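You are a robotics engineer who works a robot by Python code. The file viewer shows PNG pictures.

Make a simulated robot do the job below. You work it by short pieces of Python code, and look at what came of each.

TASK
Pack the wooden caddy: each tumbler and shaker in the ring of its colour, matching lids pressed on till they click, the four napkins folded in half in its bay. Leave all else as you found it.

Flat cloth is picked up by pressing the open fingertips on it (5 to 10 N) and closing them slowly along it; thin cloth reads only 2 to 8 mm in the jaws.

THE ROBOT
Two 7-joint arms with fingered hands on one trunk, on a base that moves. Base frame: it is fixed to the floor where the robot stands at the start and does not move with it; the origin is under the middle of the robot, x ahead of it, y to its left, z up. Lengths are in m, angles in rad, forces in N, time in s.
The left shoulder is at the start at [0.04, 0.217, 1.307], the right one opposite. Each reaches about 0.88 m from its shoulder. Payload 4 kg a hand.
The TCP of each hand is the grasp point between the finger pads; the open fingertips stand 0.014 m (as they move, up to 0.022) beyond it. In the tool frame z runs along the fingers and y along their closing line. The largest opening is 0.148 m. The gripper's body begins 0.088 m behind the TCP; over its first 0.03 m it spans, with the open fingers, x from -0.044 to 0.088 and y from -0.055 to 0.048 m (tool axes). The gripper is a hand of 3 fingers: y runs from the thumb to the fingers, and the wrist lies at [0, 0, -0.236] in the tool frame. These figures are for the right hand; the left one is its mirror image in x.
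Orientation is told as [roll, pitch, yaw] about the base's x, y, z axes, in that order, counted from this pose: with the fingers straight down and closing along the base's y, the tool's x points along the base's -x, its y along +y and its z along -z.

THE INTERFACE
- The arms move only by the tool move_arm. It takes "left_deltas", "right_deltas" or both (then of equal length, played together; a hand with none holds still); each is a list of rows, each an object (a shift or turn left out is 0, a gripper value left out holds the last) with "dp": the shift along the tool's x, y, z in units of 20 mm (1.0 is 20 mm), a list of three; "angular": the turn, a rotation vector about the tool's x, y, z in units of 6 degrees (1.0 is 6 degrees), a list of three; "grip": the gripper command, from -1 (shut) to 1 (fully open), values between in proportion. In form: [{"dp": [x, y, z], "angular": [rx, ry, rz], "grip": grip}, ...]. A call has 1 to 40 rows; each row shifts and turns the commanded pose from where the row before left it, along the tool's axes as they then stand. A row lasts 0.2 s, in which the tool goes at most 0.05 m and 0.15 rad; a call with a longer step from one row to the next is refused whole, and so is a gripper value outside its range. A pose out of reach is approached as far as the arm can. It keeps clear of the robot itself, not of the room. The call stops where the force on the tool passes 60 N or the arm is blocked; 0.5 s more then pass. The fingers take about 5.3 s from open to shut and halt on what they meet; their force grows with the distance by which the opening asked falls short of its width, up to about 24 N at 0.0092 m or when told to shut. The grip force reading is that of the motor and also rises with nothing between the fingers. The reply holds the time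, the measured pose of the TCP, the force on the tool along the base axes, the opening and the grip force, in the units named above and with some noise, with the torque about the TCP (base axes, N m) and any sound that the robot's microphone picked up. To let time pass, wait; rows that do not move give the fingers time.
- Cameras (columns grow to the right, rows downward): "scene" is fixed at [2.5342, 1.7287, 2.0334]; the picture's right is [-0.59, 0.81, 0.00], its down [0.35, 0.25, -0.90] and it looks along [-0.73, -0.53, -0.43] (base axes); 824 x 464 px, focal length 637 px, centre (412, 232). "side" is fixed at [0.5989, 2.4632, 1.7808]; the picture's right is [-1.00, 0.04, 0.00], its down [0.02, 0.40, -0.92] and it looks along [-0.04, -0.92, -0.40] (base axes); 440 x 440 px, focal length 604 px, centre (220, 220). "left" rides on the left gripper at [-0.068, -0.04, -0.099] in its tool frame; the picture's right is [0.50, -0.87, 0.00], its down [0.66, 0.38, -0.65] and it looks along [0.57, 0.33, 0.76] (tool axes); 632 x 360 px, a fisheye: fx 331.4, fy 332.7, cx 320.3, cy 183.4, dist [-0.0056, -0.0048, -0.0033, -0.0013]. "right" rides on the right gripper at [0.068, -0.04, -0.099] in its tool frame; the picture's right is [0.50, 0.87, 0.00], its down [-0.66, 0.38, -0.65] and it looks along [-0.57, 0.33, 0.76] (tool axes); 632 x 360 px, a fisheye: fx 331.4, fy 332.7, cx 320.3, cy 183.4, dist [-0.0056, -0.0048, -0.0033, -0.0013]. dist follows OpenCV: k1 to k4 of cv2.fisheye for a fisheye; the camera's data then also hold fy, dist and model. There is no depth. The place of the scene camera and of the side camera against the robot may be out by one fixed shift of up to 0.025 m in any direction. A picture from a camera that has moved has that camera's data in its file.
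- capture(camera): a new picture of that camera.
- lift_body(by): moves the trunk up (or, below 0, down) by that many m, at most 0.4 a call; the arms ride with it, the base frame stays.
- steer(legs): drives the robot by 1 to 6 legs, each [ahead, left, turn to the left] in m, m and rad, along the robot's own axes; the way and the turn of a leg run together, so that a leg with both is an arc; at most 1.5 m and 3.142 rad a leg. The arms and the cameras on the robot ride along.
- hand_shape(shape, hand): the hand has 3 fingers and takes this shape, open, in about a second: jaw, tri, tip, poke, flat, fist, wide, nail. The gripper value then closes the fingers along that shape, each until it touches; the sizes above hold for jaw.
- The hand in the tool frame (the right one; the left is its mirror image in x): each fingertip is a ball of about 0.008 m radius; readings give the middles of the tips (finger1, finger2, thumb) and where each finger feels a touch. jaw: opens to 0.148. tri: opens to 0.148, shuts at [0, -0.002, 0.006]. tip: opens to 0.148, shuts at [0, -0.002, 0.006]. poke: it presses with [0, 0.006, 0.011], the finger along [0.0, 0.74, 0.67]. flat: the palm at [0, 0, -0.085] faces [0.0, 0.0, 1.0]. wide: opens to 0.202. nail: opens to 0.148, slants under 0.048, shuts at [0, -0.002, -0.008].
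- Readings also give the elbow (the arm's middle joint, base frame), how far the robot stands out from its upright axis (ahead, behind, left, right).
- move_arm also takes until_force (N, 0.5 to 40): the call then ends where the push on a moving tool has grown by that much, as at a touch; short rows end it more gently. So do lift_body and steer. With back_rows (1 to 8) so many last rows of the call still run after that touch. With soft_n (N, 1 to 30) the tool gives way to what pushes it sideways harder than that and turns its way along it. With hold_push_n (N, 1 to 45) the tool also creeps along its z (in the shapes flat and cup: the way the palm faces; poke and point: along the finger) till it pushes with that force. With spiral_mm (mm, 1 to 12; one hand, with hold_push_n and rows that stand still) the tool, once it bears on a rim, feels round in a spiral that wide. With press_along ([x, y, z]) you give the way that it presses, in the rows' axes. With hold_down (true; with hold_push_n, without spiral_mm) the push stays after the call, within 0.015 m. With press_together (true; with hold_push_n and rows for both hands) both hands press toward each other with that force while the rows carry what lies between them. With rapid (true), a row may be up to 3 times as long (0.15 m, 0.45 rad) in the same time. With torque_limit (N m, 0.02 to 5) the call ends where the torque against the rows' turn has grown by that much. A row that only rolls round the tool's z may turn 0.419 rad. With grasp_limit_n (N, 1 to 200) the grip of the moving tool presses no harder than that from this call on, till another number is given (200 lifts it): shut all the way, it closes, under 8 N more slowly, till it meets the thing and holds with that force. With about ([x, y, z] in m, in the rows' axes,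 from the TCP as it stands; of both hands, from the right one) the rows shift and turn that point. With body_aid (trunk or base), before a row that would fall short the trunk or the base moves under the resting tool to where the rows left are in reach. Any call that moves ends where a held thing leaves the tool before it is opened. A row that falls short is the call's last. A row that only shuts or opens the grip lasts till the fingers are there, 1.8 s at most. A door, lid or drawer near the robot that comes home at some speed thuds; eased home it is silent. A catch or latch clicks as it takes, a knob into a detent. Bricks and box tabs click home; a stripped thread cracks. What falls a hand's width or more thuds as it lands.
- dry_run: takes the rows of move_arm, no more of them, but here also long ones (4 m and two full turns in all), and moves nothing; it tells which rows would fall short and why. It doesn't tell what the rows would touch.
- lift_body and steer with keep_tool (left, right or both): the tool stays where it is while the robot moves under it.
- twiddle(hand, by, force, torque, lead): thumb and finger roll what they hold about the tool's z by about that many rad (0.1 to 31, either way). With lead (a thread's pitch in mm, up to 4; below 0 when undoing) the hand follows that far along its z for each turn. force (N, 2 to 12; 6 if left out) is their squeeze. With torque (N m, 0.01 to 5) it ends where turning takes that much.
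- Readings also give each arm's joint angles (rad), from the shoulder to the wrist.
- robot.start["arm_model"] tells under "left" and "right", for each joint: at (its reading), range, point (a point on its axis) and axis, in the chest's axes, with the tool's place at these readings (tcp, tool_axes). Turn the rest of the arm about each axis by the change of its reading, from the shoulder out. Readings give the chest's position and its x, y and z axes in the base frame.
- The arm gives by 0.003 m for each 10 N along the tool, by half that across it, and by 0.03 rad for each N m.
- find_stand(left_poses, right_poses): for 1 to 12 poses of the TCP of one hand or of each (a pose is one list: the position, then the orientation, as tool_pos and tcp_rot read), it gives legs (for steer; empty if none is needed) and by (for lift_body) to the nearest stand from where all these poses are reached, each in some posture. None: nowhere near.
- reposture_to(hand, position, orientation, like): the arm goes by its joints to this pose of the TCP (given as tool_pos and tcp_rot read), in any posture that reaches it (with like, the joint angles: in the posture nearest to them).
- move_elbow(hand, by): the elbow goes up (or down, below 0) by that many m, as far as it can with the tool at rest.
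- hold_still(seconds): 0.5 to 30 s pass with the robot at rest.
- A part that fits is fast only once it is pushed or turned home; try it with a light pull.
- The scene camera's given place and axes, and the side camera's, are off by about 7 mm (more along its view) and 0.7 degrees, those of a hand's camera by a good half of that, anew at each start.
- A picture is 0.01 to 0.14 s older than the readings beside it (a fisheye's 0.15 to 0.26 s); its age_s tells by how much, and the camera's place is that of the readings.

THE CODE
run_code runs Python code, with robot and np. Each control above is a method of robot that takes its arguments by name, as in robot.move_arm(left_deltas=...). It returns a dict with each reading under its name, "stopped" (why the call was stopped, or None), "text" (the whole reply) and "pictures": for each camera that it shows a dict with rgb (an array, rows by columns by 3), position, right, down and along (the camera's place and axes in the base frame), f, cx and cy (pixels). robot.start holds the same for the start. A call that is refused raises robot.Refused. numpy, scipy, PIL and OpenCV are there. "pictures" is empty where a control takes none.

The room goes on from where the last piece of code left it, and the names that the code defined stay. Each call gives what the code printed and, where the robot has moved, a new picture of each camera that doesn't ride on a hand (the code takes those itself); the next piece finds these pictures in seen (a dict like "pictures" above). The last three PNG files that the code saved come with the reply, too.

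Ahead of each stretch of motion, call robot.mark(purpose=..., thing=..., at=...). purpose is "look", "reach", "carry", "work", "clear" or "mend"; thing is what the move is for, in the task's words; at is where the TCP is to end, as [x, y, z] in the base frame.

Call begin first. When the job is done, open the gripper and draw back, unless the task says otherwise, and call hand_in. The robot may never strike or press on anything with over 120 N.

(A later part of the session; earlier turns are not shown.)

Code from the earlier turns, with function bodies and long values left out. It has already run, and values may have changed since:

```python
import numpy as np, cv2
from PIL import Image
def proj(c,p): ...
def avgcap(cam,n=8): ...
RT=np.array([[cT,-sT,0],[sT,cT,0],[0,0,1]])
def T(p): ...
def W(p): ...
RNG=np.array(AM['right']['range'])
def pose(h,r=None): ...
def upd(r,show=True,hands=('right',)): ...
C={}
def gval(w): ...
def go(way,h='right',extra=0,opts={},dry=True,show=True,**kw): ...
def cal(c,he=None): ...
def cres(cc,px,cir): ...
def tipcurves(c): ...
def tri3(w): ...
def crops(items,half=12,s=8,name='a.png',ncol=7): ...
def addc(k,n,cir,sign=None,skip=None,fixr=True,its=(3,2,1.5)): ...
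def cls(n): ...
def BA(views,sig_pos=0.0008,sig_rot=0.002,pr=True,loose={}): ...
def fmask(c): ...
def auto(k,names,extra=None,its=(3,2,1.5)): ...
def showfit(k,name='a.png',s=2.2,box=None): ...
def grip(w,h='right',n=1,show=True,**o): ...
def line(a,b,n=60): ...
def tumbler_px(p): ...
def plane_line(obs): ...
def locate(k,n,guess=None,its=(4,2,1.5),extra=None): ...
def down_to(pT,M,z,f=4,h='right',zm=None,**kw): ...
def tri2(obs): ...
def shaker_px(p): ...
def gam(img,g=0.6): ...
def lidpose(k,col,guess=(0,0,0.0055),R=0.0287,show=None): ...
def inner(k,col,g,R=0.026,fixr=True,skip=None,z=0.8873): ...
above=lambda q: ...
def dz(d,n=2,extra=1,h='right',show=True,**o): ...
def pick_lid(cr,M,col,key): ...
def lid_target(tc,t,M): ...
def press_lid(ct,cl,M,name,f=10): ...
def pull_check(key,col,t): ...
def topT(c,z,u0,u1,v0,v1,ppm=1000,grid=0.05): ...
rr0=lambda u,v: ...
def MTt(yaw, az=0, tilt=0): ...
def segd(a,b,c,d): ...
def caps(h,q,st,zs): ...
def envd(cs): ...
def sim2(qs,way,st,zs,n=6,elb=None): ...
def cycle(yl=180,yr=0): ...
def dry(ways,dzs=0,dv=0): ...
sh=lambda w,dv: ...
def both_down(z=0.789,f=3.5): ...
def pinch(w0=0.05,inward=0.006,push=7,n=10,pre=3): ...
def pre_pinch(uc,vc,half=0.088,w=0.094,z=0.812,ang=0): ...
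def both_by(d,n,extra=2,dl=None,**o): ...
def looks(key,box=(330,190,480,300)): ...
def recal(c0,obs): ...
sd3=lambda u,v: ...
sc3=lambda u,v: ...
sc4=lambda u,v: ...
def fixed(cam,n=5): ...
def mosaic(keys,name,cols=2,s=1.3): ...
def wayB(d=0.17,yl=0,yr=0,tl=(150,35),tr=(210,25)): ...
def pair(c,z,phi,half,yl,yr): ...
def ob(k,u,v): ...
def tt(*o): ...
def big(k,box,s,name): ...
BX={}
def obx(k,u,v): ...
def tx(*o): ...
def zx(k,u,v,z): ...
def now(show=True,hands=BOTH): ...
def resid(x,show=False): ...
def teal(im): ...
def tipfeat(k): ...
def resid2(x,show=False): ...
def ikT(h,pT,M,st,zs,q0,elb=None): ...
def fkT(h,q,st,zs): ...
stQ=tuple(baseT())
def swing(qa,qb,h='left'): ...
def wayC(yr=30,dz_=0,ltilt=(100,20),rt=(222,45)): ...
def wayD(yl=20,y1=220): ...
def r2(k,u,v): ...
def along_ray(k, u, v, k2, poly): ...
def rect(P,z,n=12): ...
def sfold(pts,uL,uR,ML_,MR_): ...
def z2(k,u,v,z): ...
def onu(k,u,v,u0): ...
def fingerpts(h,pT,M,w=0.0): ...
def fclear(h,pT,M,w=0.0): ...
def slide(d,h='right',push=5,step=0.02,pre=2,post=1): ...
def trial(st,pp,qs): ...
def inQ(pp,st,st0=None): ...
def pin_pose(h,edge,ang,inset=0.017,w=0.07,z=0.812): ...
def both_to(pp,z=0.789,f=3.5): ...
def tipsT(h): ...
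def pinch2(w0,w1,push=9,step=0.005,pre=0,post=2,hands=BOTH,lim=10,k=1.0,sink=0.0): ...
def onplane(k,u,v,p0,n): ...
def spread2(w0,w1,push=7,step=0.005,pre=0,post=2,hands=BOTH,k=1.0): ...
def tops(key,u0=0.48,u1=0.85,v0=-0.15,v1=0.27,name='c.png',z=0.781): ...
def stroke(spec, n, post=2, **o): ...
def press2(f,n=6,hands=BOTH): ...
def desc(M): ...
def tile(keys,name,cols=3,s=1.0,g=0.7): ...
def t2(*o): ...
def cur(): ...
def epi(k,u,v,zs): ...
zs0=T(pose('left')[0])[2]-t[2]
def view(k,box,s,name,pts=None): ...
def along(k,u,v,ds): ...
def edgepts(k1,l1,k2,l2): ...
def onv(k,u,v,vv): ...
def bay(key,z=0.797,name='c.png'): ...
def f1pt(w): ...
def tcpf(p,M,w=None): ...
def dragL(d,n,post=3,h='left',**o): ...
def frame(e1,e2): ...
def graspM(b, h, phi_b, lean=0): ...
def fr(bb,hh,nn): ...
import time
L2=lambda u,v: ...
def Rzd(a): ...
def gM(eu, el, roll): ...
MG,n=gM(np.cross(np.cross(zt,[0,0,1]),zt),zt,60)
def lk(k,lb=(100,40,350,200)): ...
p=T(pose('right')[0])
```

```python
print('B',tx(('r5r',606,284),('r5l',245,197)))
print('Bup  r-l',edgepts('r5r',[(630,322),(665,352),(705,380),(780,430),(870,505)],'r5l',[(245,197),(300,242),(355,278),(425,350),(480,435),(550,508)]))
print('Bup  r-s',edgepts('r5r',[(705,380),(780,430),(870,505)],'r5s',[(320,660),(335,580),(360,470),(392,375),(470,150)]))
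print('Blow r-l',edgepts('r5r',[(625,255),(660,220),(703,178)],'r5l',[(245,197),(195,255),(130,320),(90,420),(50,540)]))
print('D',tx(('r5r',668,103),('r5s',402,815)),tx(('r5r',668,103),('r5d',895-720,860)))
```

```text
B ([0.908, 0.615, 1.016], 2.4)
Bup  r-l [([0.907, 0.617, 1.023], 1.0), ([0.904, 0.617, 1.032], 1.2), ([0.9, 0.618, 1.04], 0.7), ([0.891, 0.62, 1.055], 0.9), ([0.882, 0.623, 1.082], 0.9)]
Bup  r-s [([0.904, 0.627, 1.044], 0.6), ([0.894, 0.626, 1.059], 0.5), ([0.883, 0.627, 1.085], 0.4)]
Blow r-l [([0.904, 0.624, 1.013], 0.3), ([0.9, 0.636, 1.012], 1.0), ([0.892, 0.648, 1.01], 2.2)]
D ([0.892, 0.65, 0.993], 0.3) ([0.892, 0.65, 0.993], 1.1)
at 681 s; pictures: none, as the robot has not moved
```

```python
ML2=Rzd(-18)@MTt(15,116,52); pL2=np.array([0.829,0.637,1.21])
MG2=Rzd(15)@MG; G2=np.array([0.887,0.622,1.033]); print(desc(ML2),desc(MG2))
sim2(cur(),[('g',{'left':(pL2,ML2),'right':(G2,MG2)})],stQ,zs0)
r=robot.move_arm(right_deltas=[{'grip':gval(0.03)}]); upd(r,False)
r=go({'left':[(pL2,ML2)],'right':[(G2,MG2)]},extra=5,vmax=0.02,wmax=0.2)
time.sleep(1.0)
lk('r6')
```

```text
(-3, 98, 52) (35, -85, 74)
g arms 0.115 fing-fing
    left  [ 1.1   0.33 -0.25  1.66  2.34 -2.34 -2.87] err 0.000 mg 0.13(j7) elb [0.66 0.89 1.13] 0.269 up-table
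    right [ 0.93 -0.05 -0.14  0.88  2.02 -1.97 -1.22] err 0.000 mg 0.35(j2) elb [0.63 0.37 1.06] 0.077 cam-cup
rows 14
t 684.3 stopped: None | base [0.2008, 0.6097, 0.119] chest z 1.2582
  left T [0.8294 0.6369 1.2107] rpy [-51.5  -8.7   1.1] F [1.5, -1.0, 0.5] M [0.22, 0.15, -0.15] w 0.0 gf 10.1 q [1.103, 0.314, -0.25, 1.665, 2.332, -2.346, -2.868] elb [0.66 0.89 1.13]
  right T [0.8872 0.6221 1.0335] rpy [ 71.9 -28.4  13.7] F [4.6, -3.4, -2.7] M [0.6, 0.36, 0.62] w 0.0296 gf 0.0 q [0.916, -0.035, -0.143, 0.908, 2.033, -1.963, -1.199] elb [0.63 0.37 1.06]
  extra {'left_mean force': [1.44, -1.13, 0.39], 'right_mean force': [4.42, -3.27, -2.69], "left joints allow a turn about the tool's z of": [0.524, -6.283], "right joints allow a turn about the tool's z of": [4.712, -1.92], 'stops so far': '1, the hardest at 64 N'}
[[0.8644 0.6268 1.0314]
 [0.8978 0.6339 1.0514]
 [0.8986 0.6241 1.0132]]
at 689 s; pictures: scene, side, a.png, b.png, c.png
```

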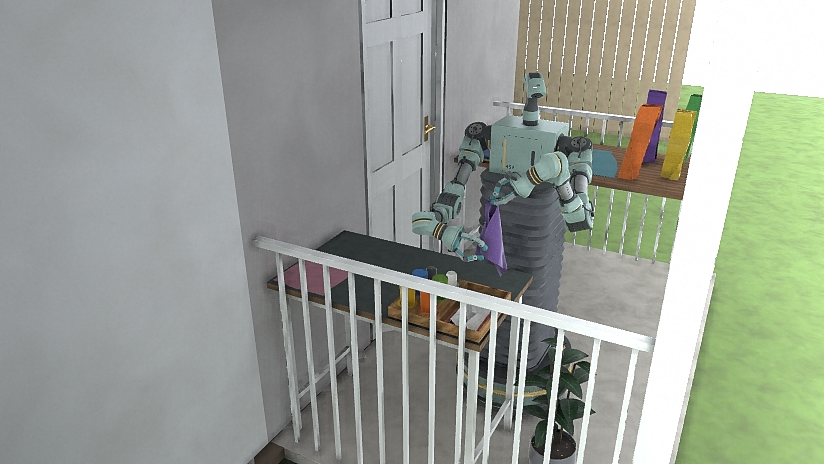

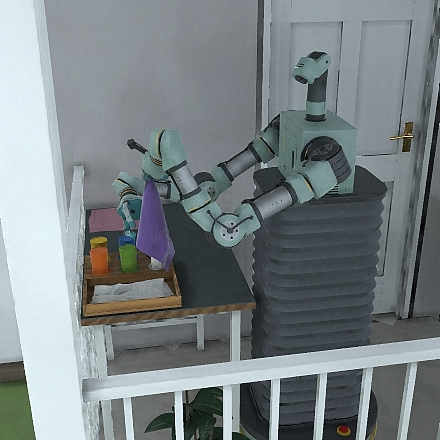

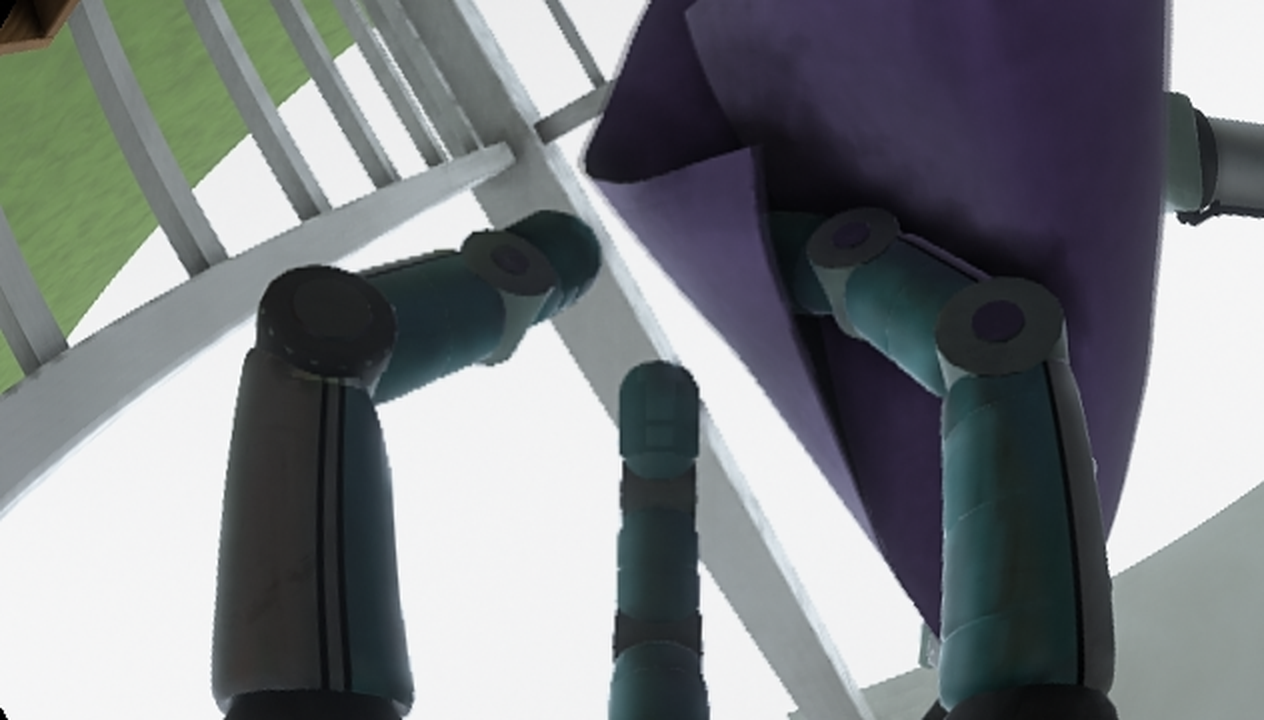

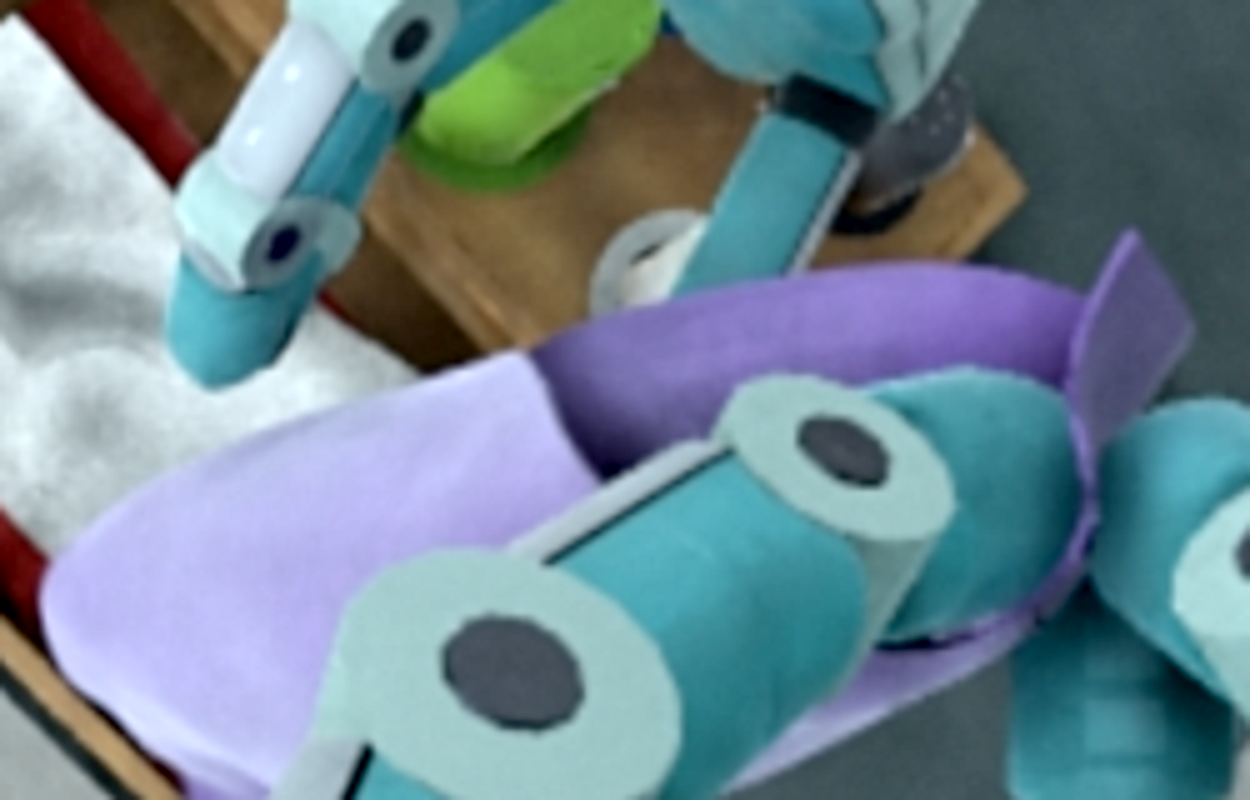

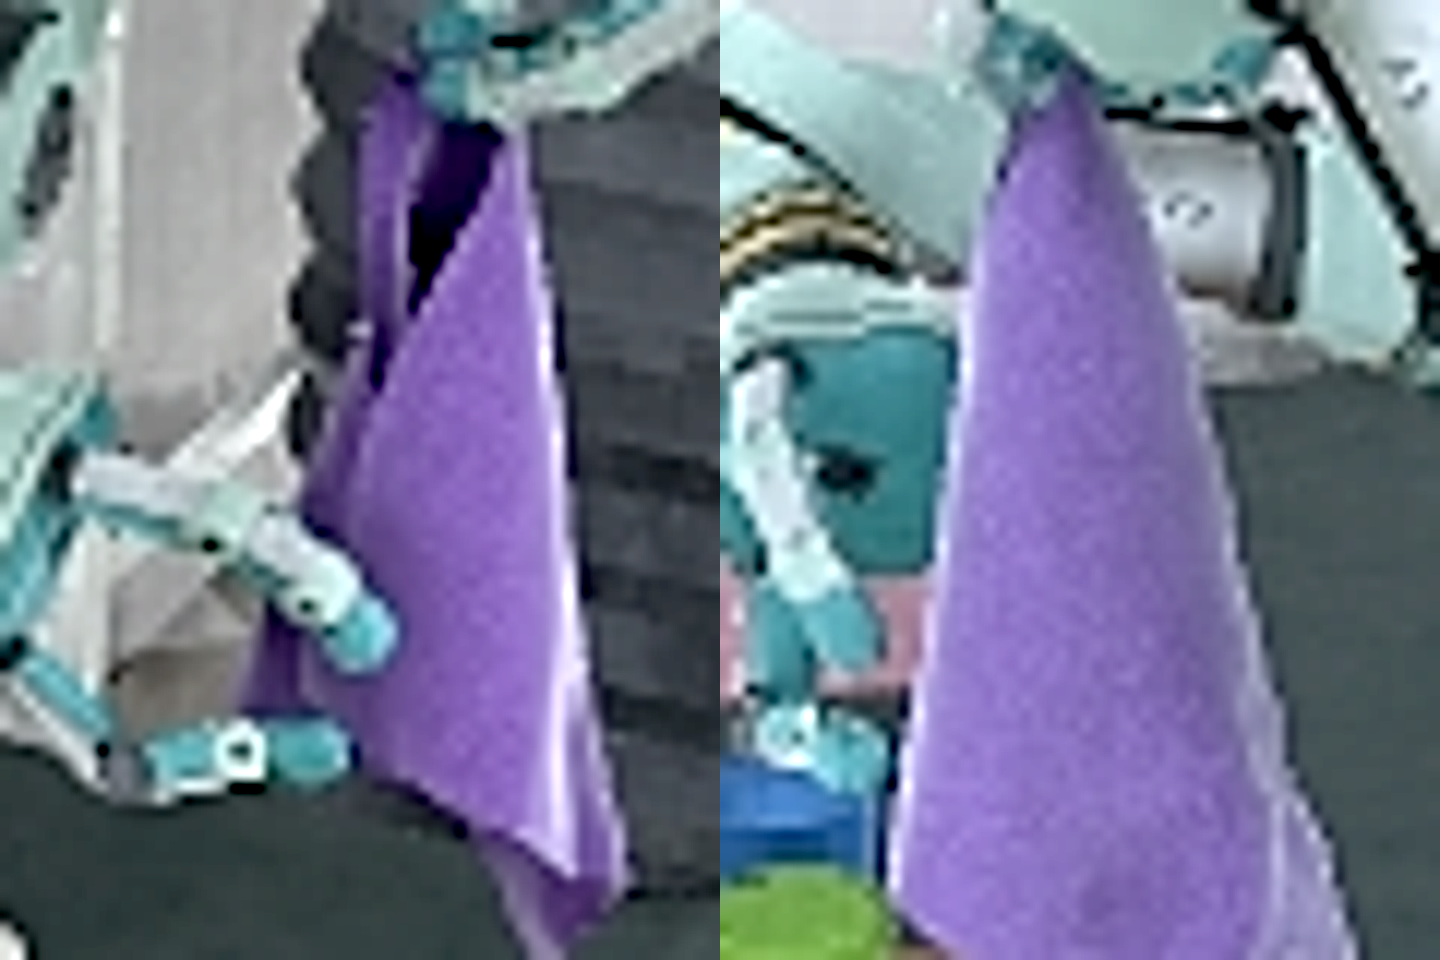

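```python
print('B',tx(('r6r',757,147),('r6l',522,350)),tx(('r6r',757,147),('r6s',292,705)))
print('Bup  r-s',edgepts('r6r',[(762,190),(770,245),(790,310),(810,370),(840,450)],'r6s',[(292,705),(310,610),(345,500),(385,385),(430,280),(505,135)]))
print('Bup  r-l',edgepts('r6r',[(762,190),(770,245),(790,310),(810,370),(840,450)],'r6l',[(522,350),(550,390),(565,435),(600,478)]))
print('Blow r-l',edgepts('r6r',[(720,157),(680,170),(640,181),(600,180)],'r6l',[(522,350),(400,385),(280,425),(180,470),(90,525),(42,600)]))
print('D',tx(('r6r',685,14),('r6s',335,780)))
p,M=pose('right'); print('centre',np.round(T(p+0.006*M[:,2]),4))
```

```text
B ([0.858, 0.585, 1.004], 0.7) ([0.858, 0.601, 1.004], 6.5)
Bup  r-s [([0.86, 0.602, 1.012], 1.4), ([0.862, 0.604, 1.021], 1.1), ([0.864, 0.607, 1.033], 0.5), ([0.865, 0.61, 1.046], 0.9), ([0.866, 0.615, 1.068], 1.1)]
Bup  r-l [([0.86, 0.587, 1.01], 9.5), ([0.862, 0.59, 1.017], 19.0), ([0.864, 0.593, 1.028], 24.1), ([0.865, 0.598, 1.04], 27.9), ([0.866, 0.605, 1.061], 29.9)]
Blow r-l [([0.863, 0.595, 1.005], 1.1), ([0.869, 0.607, 1.005], 0.9), ([0.878, 0.625, 1.005], 0.6), ([0.891, 0.658, 1.004], 0.2)]
D ([0.858, 0.616, 0.982], 4.8)
centre [0.8867 0.6279 1.0319]
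at 689 s; pictures: none, as the robot has not moved
```

```python
C['r7s']=avgcap('scene',40); C['r7l']=avgcap('left',8); C['r7r']=avgcap('right',8)
cand=[np.array(x) for x in along('r6r',757,147,[0.105,0.115,0.125,0.135])]; print(np.round(cand,3))
edge=[(0.862,0.604,1.021),(0.864,0.607,1.033),(0.865,0.61,1.046),(0.866,0.615,1.068)]
view('r7s',(468,225,505,272),24,'c.png',pts=cand+edge)
view('r7l',(150,80,270,160),10,'b.png',pts=cand+edge)
view('r7r',(280,0,460,260),5,'a.png')
```

```text
[[0.857 0.609 1.007]
 [0.857 0.619 1.009]
 [0.856 0.629 1.01 ]
 [0.856 0.639 1.011]]
at 689 s; pictures: c.png, b.png, a.png
```

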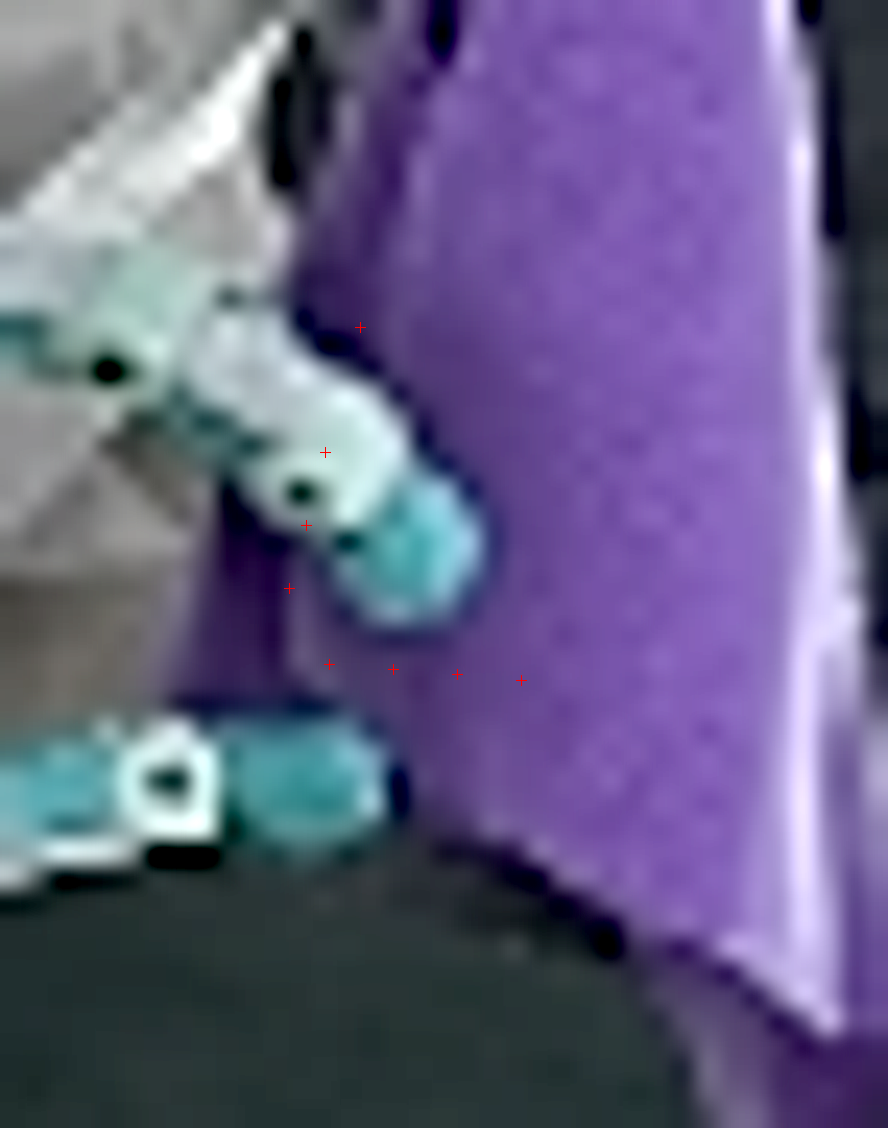

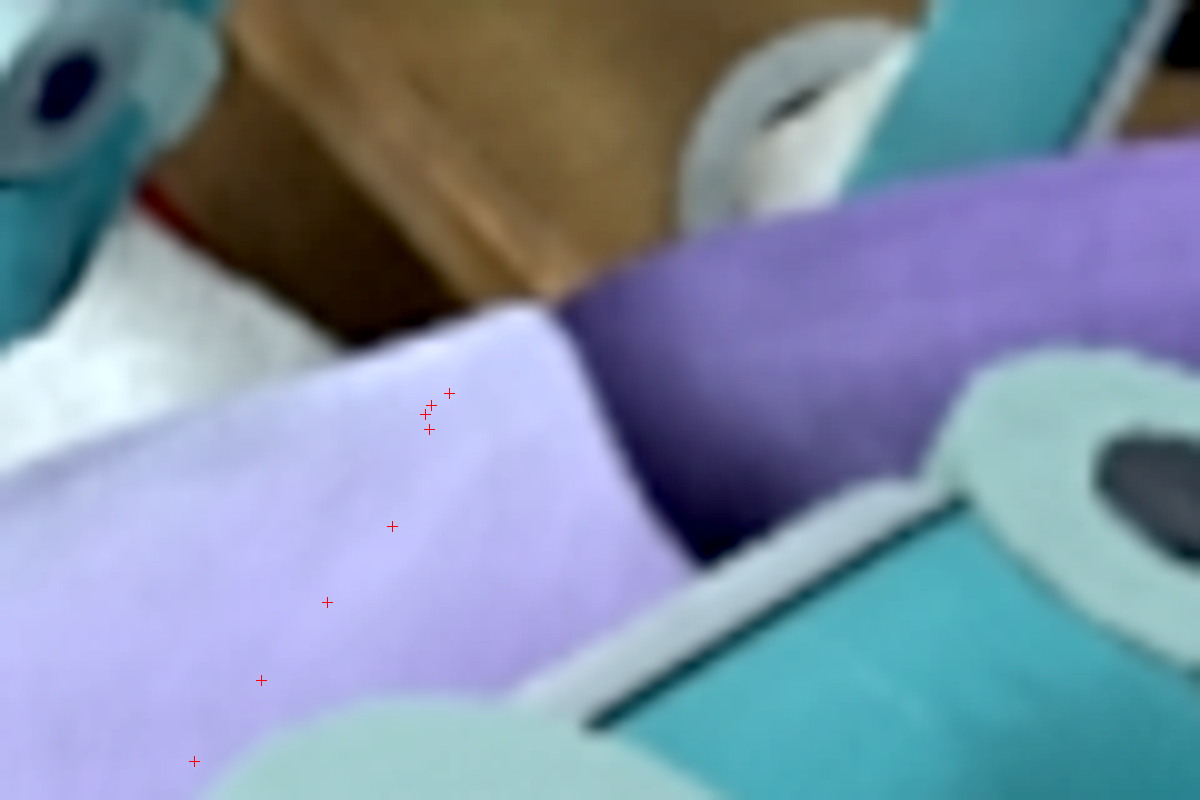

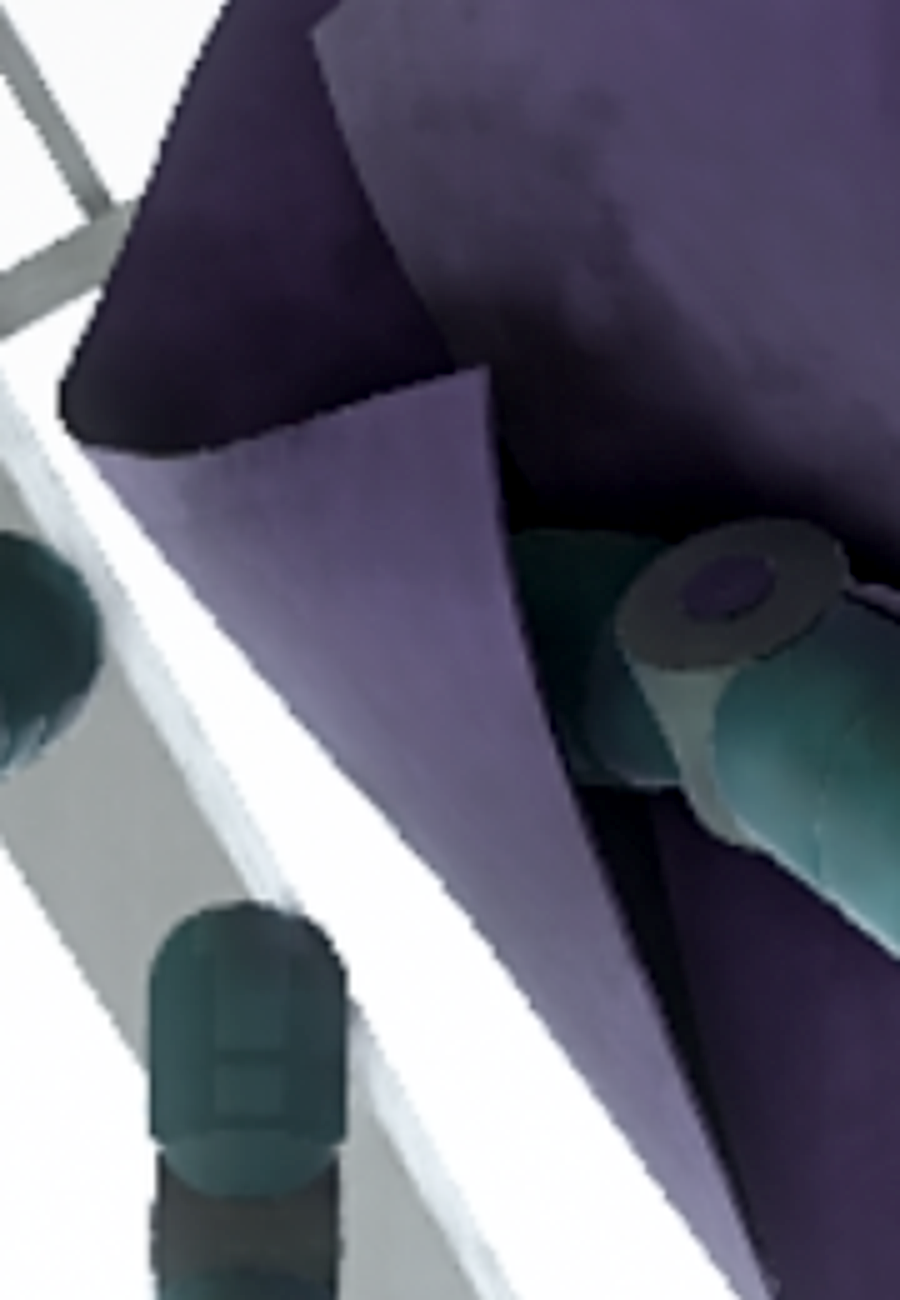

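```python
p,M=pose('right'); d=M.T@(RT@np.array([-0.012,0.001,-0.002]))/5/0.02
rows=[{'dp':[float(x) for x in d],'grip':gval(w)} for w in (0.025,0.02,0.015,0.01)]+[{'dp':[float(x) for x in d],'grip':-1},{'grip':-1},{},{},{}]
r=upd(robot.move_arm(right_deltas=rows,grasp_limit_n=10))
time.sleep(1.0)
lk('r8')
```

```text
t 691.3 stopped: None | base [0.2008, 0.6097, 0.119] chest z 1.2582
  right T [0.8749 0.6232 1.0308] rpy [ 71.9 -28.4  13.7] F [4.0, -3.1, -3.0] M [0.63, 0.34, 0.52] w 0.0 gf 10.2 q [0.869, -0.026, -0.157, 1.002, 2.04, -1.962, -1.154] elb [0.62 0.36 1.04]
  extra {'left_mean force': [1.38, -1.07, 0.35], 'right_mean force': [3.77, -3.31, -3.04], "right joints allow a turn about the tool's z of": [4.712, -1.92], 'stops so far': '1, the hardest at 64 N'}
[[0.8631 0.6303 1.0296]
 [0.8775 0.6323 1.0333]
 [0.877  0.6286 1.0239]]
at 701 s; pictures: scene, side, a.png, b.png, c.png
```

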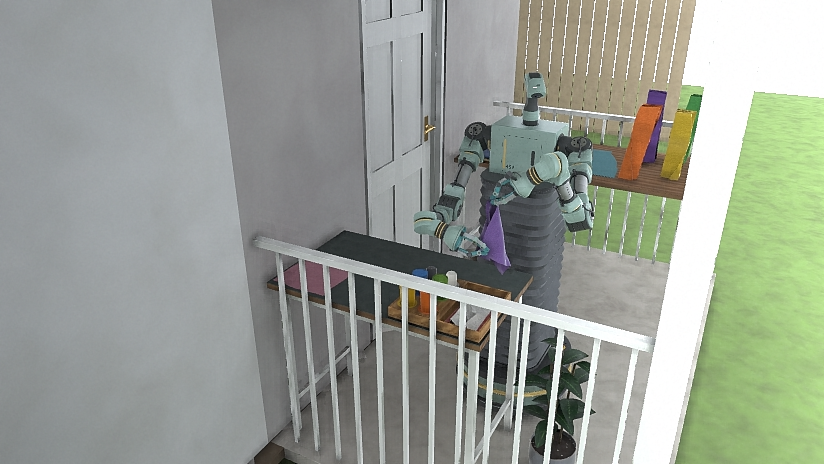

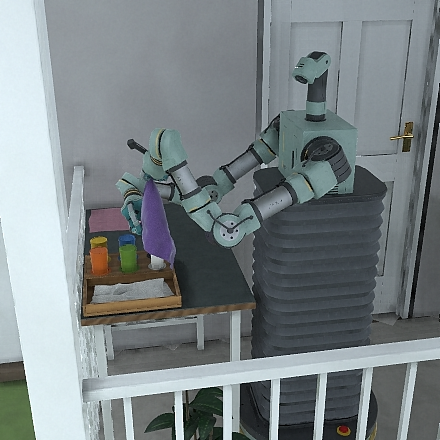

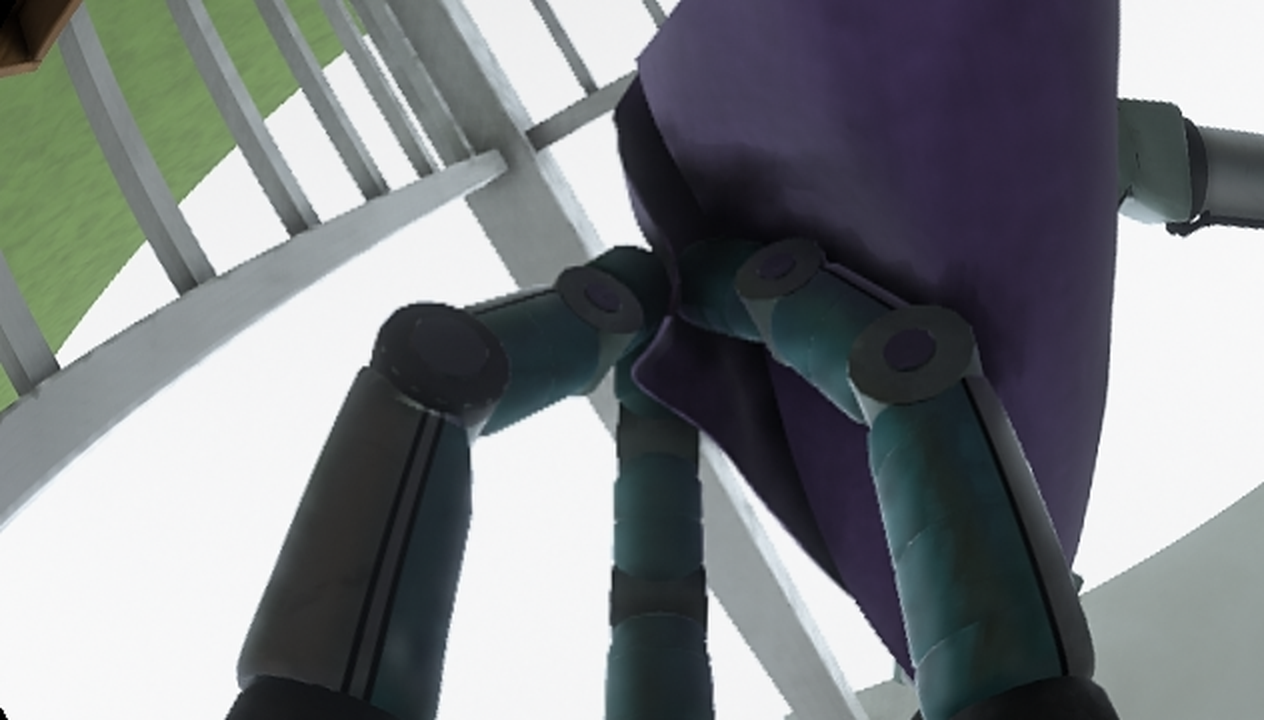

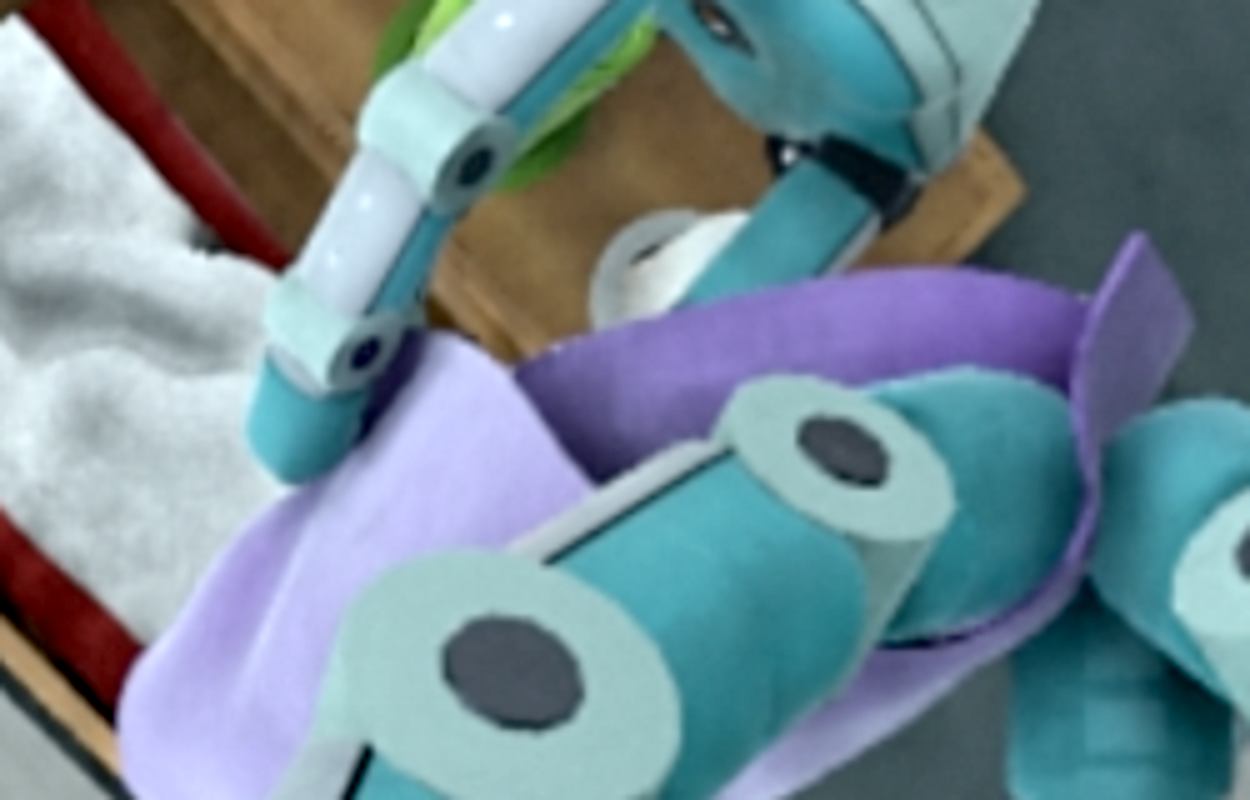

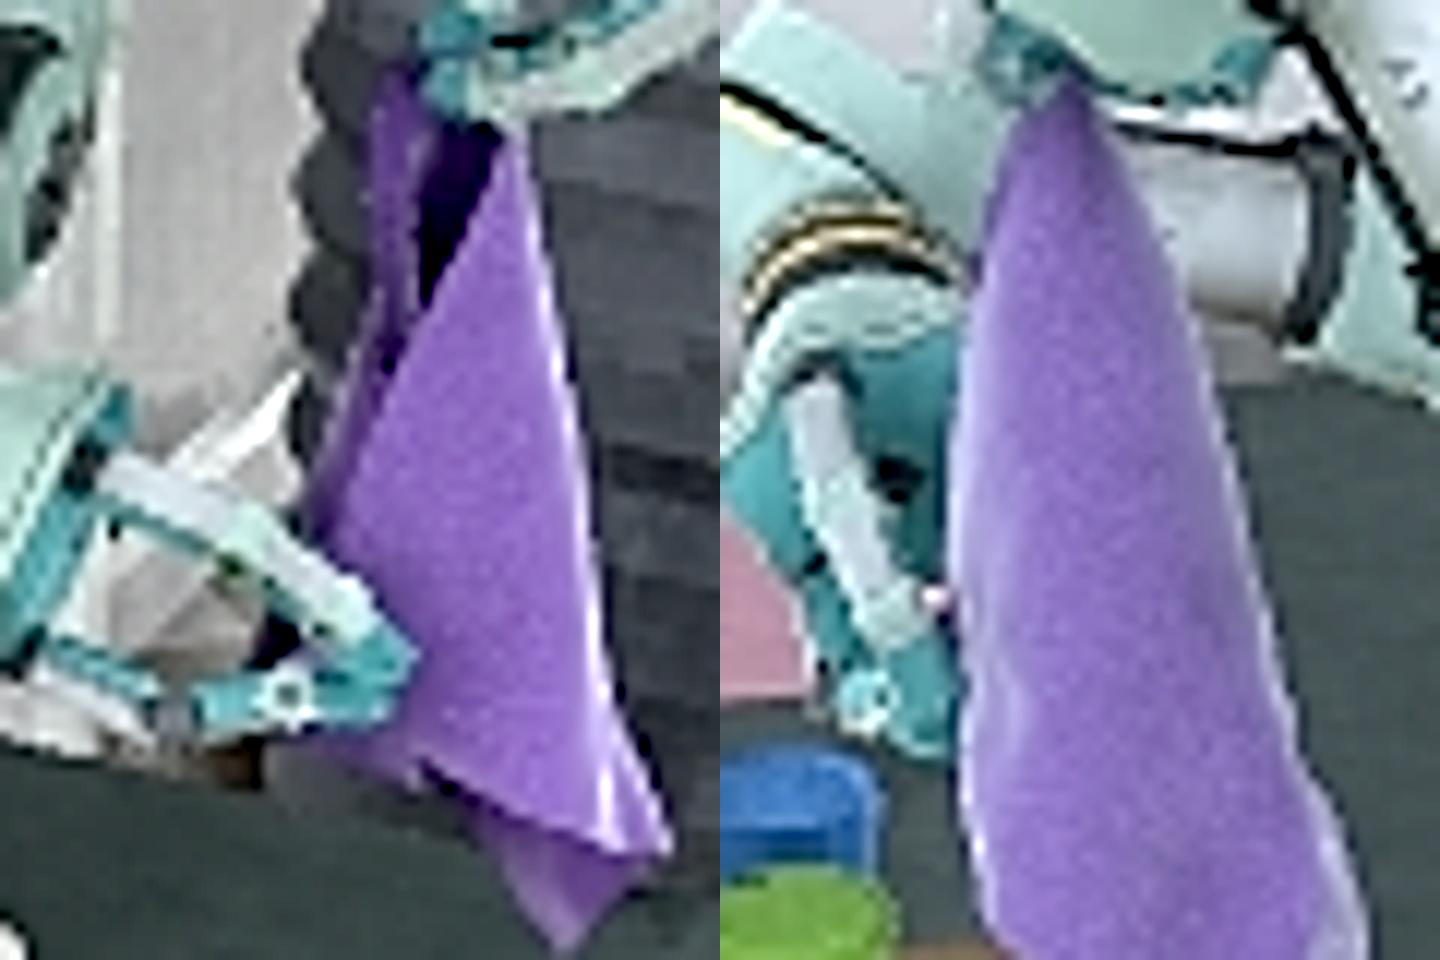

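```python
C['r9r']=avgcap('right',12); C['r9s']=avgcap('scene',40)
def viewg(k,box,s,name,g=0.5,pts=None):
    im=Image.fromarray(C[k]['rgb']).crop(box); a=np.array(im.resize((im.width*s,im.height*s),Image.BICUBIC)).astype(float)
    a=(255*np.clip(a/110.,0,1)**g).astype(np.uint8).copy(); BX[k]=(box,s)
    for p in (pts if pts is not None else []):
        uv=(proj(cal(C[k]),W(p))+0.5-np.array(box[:2]))*s-0.5; cv2.drawMarker(a,tuple(int(round(x)) for x in uv),(255,0,0),cv2.MARKER_CROSS,11,1)
    Image.fromarray(a).save(name)
viewg('r9r',(280,70,420,260),7,'a.png',0.8,pts=list(tipsT('right')))
view('r9s',(468,225,505,272),24,'c.png')
```

```text
at 728 s; pictures: a.png, c.png
```

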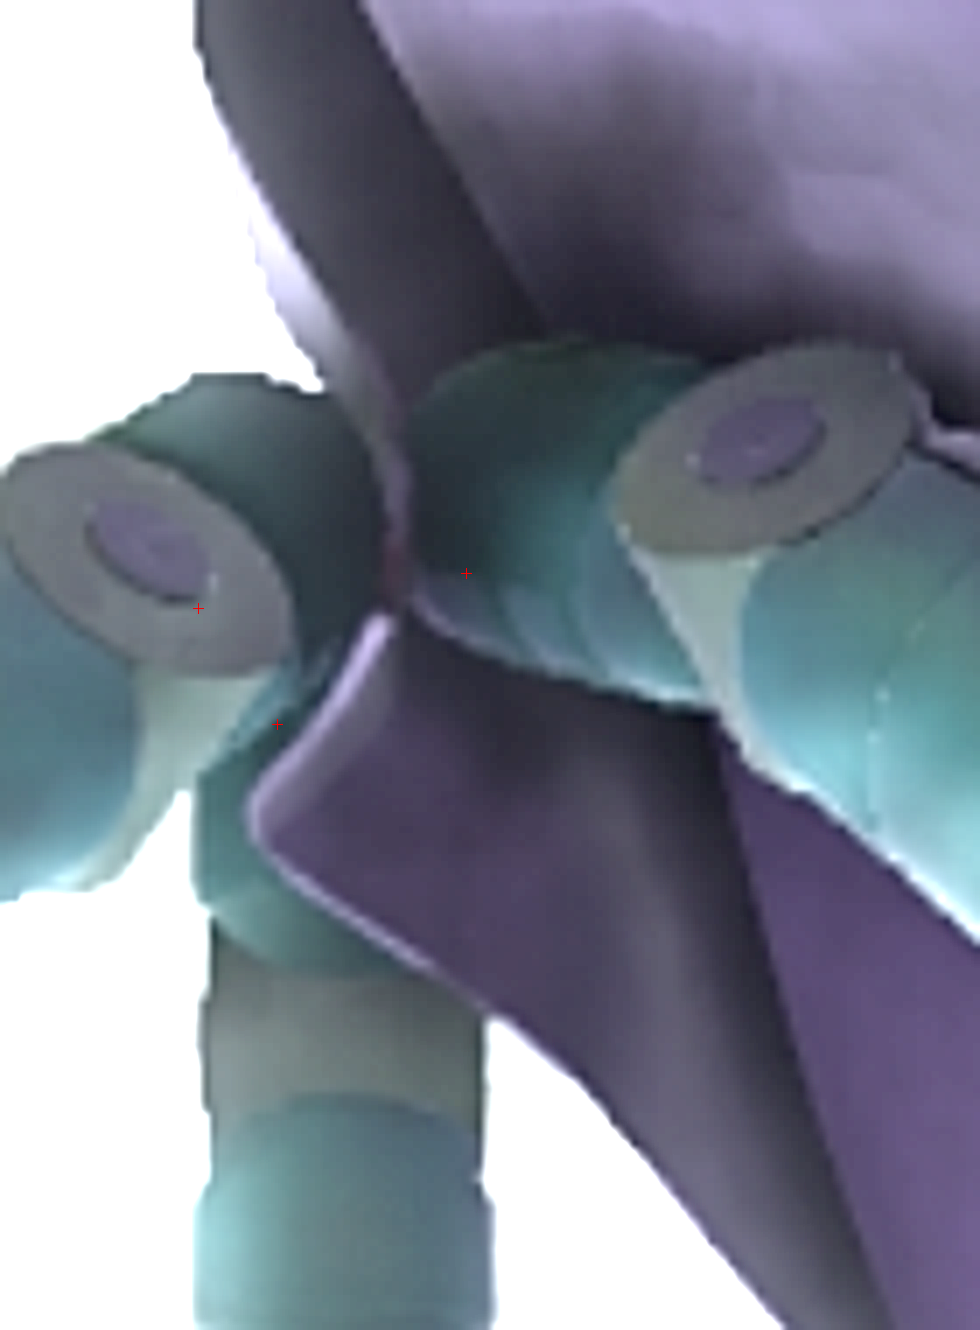

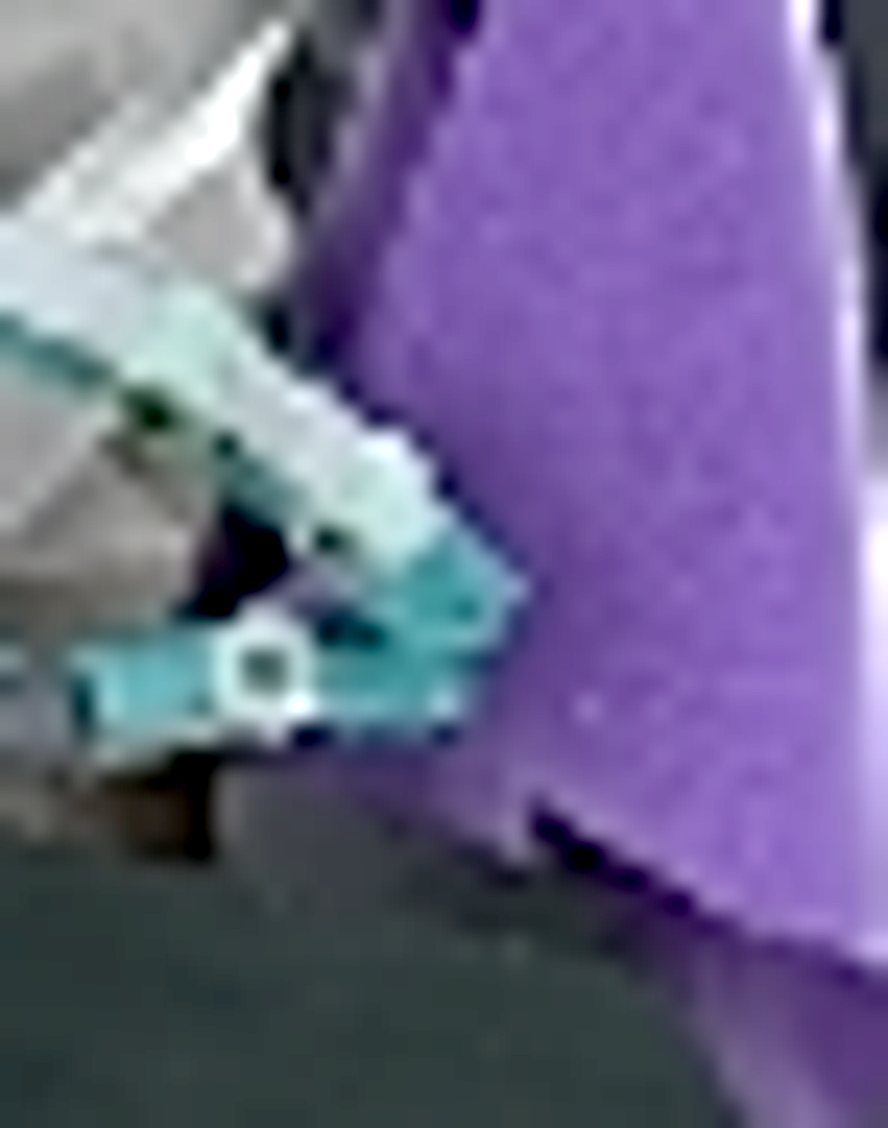

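```python
print(np.round(RNG,2))
pos=(0.83,0.62,1.21)
way=[('y45',{'left':(pos,MTt(45,135,45)),'right':((0.78,0.47,1.06),MTt(10,-115,73))}),('y100',{'left':(pos,MTt(100,165,35))}),('y150',{'left':(pos,MTt(150,180,20))}),('y200',{'left':(pos,MTt(200,180,8))}),('y250',{'left':(pos,MTt(250,70,12))})]
q1=sim2(cur(),way,stQ,zs0)
for tgt in [((0.80,0.62,1.21),MTt(305,60,45)),((0.76,0.62,1.21),MTt(305,45,50)),((0.80,0.62,1.21),MTt(325,70,48)),((0.78,0.62,1.19),MTt(335,75,50))]:
    sim2(q1,[(str(desc(tgt[1])),{'left':tgt})],stQ,zs0,n=12)
```

```text
[[-1.15  2.97]
 [-0.4   2.57]
 [-2.57  2.57]
 [ 0.03  2.51]
 [-2.86  2.86]
 [-2.86  2.86]
 [-3.    3.  ]]
y45 arms 0.115 fing-fing
    left  [ 1.2   0.4  -0.56  2.02  1.92 -2.25 -1.92] err 0.000 mg 0.50(j4) elb [0.67 0.9  1.16] 0.281 up-table
    right [ 0.39  0.26  0.04  2.03  1.86 -1.77 -0.68] err 0.000 mg 0.48(j4) elb [0.48 0.26 0.94] 0.097 cam-cup
y100 arms 0.156 fing-fing
    left  [ 1.57  0.42 -1.07  1.95  2.01 -2.31 -0.73] err 0.000 mg 0.55(j6) elb [0.68 0.9  1.27] 0.317 fing-rail
y150 arms 0.155 fing-fing
    left  [ 1.82  0.36 -1.36  1.67  2.27 -2.2   0.  ] err 0.000 mg 0.59(j5) elb [0.68 0.88 1.35] 0.318 fing-rail
y200 arms 0.157 fing-fing
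    left  [ 1.96  0.31 -1.59  1.43  2.48 -2.05  0.62] err 0.000 mg 0.38(j5) elb [0.67 0.86 1.39] 0.314 fing-rail
y250 arms 0.161 fing-fing
    left  [ 2.01  0.33 -1.76  1.25  2.75 -1.88  1.18] err 0.000 mg 0.11(j5) elb [0.66 0.87 1.4 ] 0.308 fing-rail
(-55, 60, 45) arms 0.167 fing-fing
    left  [ 1.5   0.43 -0.98  1.22  2.85 -2.24  2.43] err 0.019 mg 0.01(j5) elb [0.68 0.91 1.25] 0.301 fing-rail
(-55, 45, 50) arms 0.166 fing-fing
    left  [ 1.58  0.45 -1.17  1.18  2.85 -2.34  2.53] err 0.121 mg 0.01(j5) elb [0.68 0.91 1.27] 0.276 fing-rail
(-35, 70, 48) arms 0.167 fing-fing
    left  [ 1.6   0.58 -1.24  1.37  2.81 -1.79  2.43] err 0.007 mg 0.05(j5) elb [0.66 0.95 1.28] 0.306 fing-rail
(-25, 75, 50) arms 0.155 fing-fing
    left  [ 1.68  0.7  -1.47  1.57  2.78 -1.44  2.39] err 0.004 mg 0.08(j5) elb [0.63 0.99 1.29] 0.306 fing-rail
at 728 s; pictures: none, as the robot has not moved
```

```python
pa=(0.83,0.64,1.21)
Lw=[(pa,MTt(45,135,45)),(pa,MTt(100,165,35)),(pa,MTt(150,180,20)),(pa,MTt(200,180,8)),((0.82,0.64,1.21),MTt(250,85,13)),((0.81,0.635,1.205),MTt(300,80,33)),((0.80,0.63,1.20),MTt(345,86,52))]
print(dry({'left':Lw}))
way=[('y%d'%i,{'left':w}) for i,w in enumerate(Lw)]
way[0][1]['right']=((0.865,0.51,1.06),MG2)
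q2=sim2(cur(),way,stQ,zs0)
Rg=np.array([0.842,0.606,1.02]); MRg=Rzd(-12)@MG2; print(desc(MRg))
sp=[('grasp',{'right':(Rg,MRg)}),
    ('s1',{'left':((0.82,0.645,1.195),MTt(295,80,32)),'right':((0.84,0.575,1.035),MTt(15,-103,68))}),
    ('s2',{'left':((0.85,0.66,1.185),MTt(240,90,12)),'right':((0.835,0.56,1.055),MTt(2,-112,58))}),
    ('s3',{'left':((0.90,0.675,1.17),MTt(180,175,12)),'right':((0.825,0.565,1.08),MTt(-15,-122,45))}),
    ('s4',{'left':((0.96,0.68,1.15),MTt(120,165,28)),'right':((0.82,0.60,1.10),MTt(-38,-135,32))}),
    ('s5',{'left':((1.01,0.671,1.115),MTt(60,150,40)),'right':((0.822,0.67,1.115),MTt(-60,215,20))})]
sim2(q2,sp,stQ,zs0)
```

```text
every row is in reach
left fingertips at the last pose, as now bent (base frame): [[0.711, 0.734, 1.191], [0.697, 0.734, 1.191], [0.701, 0.729, 1.199]]
y0 arms 0.117 fing-fing
    left  [ 1.19  0.44 -0.53  2.02  1.95 -2.25 -1.95] err 0.000 mg 0.49(j4) elb [0.66 0.92 1.16] 0.282 up-table
    right [ 0.88  0.18 -0.16  1.08  2.33 -2.14 -1.01] err 0.000 mg 0.54(j5) elb [0.62 0.28 1.05] 0.084 cam-cup
y1 arms 0.148 fing-fing
    left  [ 1.56  0.47 -1.05  1.98  2.02 -2.3  -0.76] err 0.000 mg 0.54(j4) elb [0.67 0.92 1.27] 0.317 fing-rail
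y2 arms 0.145 fing-fing
    left  [ 1.82  0.41 -1.35  1.7   2.28 -2.2  -0.02] err 0.000 mg 0.59(j5) elb [0.67 0.89 1.35] 0.318 fing-rail
y3 arms 0.145 fing-fing
    left  [ 1.96  0.36 -1.59  1.46  2.49 -2.05  0.61] err 0.000 mg 0.38(j5) elb [0.66 0.88 1.39] 0.314 fing-rail
y4 arms 0.146 fing-fing
    left  [ 2.01  0.44 -1.73  1.4   2.67 -1.8   1.2 ] err 0.000 mg 0.19(j5) elb [0.65 0.91 1.4 ] 0.314 fing-rail
y5 arms 0.151 fing-fing
    left  [ 2.01  0.58 -1.85  1.47  2.82 -1.46  1.73] err 0.000 mg 0.04(j5) elb [0.63 0.95 1.39] 0.313 fing-rail
y6 arms 0.149 fing-fing
    left  [ 1.9   0.76 -1.81  1.63  2.85 -1.12  2.23] err 0.000 mg 0.01(j5) elb [0.61 1.01 1.34] 0.312 fing-rail
(23, -97, 74)
grasp arms 0.114 fing-fing
    right [ 0.62 -0.01 -0.12  1.45  1.86 -1.83 -0.97] err 0.000 mg 0.39(j2) elb [0.56 0.36 0.98] 0.089 cam-cup
s1 arms 0.114 fing-fing
    left  [ 1.91  0.6  -1.7   1.43  2.74 -1.57  1.72] err 0.000 mg 0.12(j5) elb [0.64 0.96 1.36] 0.3 fing-rail
    right [ 0.62  0.07 -0.15  1.63  1.79 -1.84 -0.73] err 0.000 mg 0.47(j2) elb [0.56 0.33 0.98] 0.094 cam-cup
s2 arms 0.101 fing-fing
    left  [ 1.87  0.45 -1.58  1.32  2.56 -1.93  1.04] err 0.000 mg 0.30(j5) elb [0.66 0.91 1.36] 0.278 fing-rail
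    right [ 0.67  0.14 -0.26  1.82  1.66 -1.9  -0.29] err 0.000 mg 0.54(j2) elb [0.57 0.3  0.99] 0.12 fing-cup
s3 arms 0.083 fing-fing
    left  [ 1.72  0.38 -1.35  1.31  2.23 -2.16  0.14] err 0.000 mg 0.64(j5) elb [0.68 0.88 1.32] 0.24 fing-rail
    right [ 0.85  0.2  -0.49  1.93  1.65 -2.1   0.37] err 0.000 mg 0.59(j4) elb [0.61 0.29 1.04] 0.147 fing-cup
s4 arms 0.071 fing-fing
    left  [ 1.45  0.38 -0.98  1.39  1.73 -2.06 -1.08] err 0.000 mg 0.79(j2) elb [0.68 0.89 1.23] 0.191 fing-rail
    right [ 1.13  0.15 -0.8   1.84  1.76 -2.29  1.13] err 0.000 mg 0.55(j2) elb [0.66 0.31 1.12] 0.183 fing-cup
s5 arms 0.032 wr-hand
    left  [ 1.27  0.38 -0.81  1.31  1.45 -1.67 -2.46] err 0.000 mg 0.54(j7) elb [0.67 0.89 1.17] 0.134 fing-rail
    right [ 1.38 -0.06 -1.02  1.48  1.9  -2.33  1.62] err 0.000 mg 0.34(j2) elb [0.68 0.39 1.2 ] 0.221 fing-cup
at 731 s; pictures: scene, side
```

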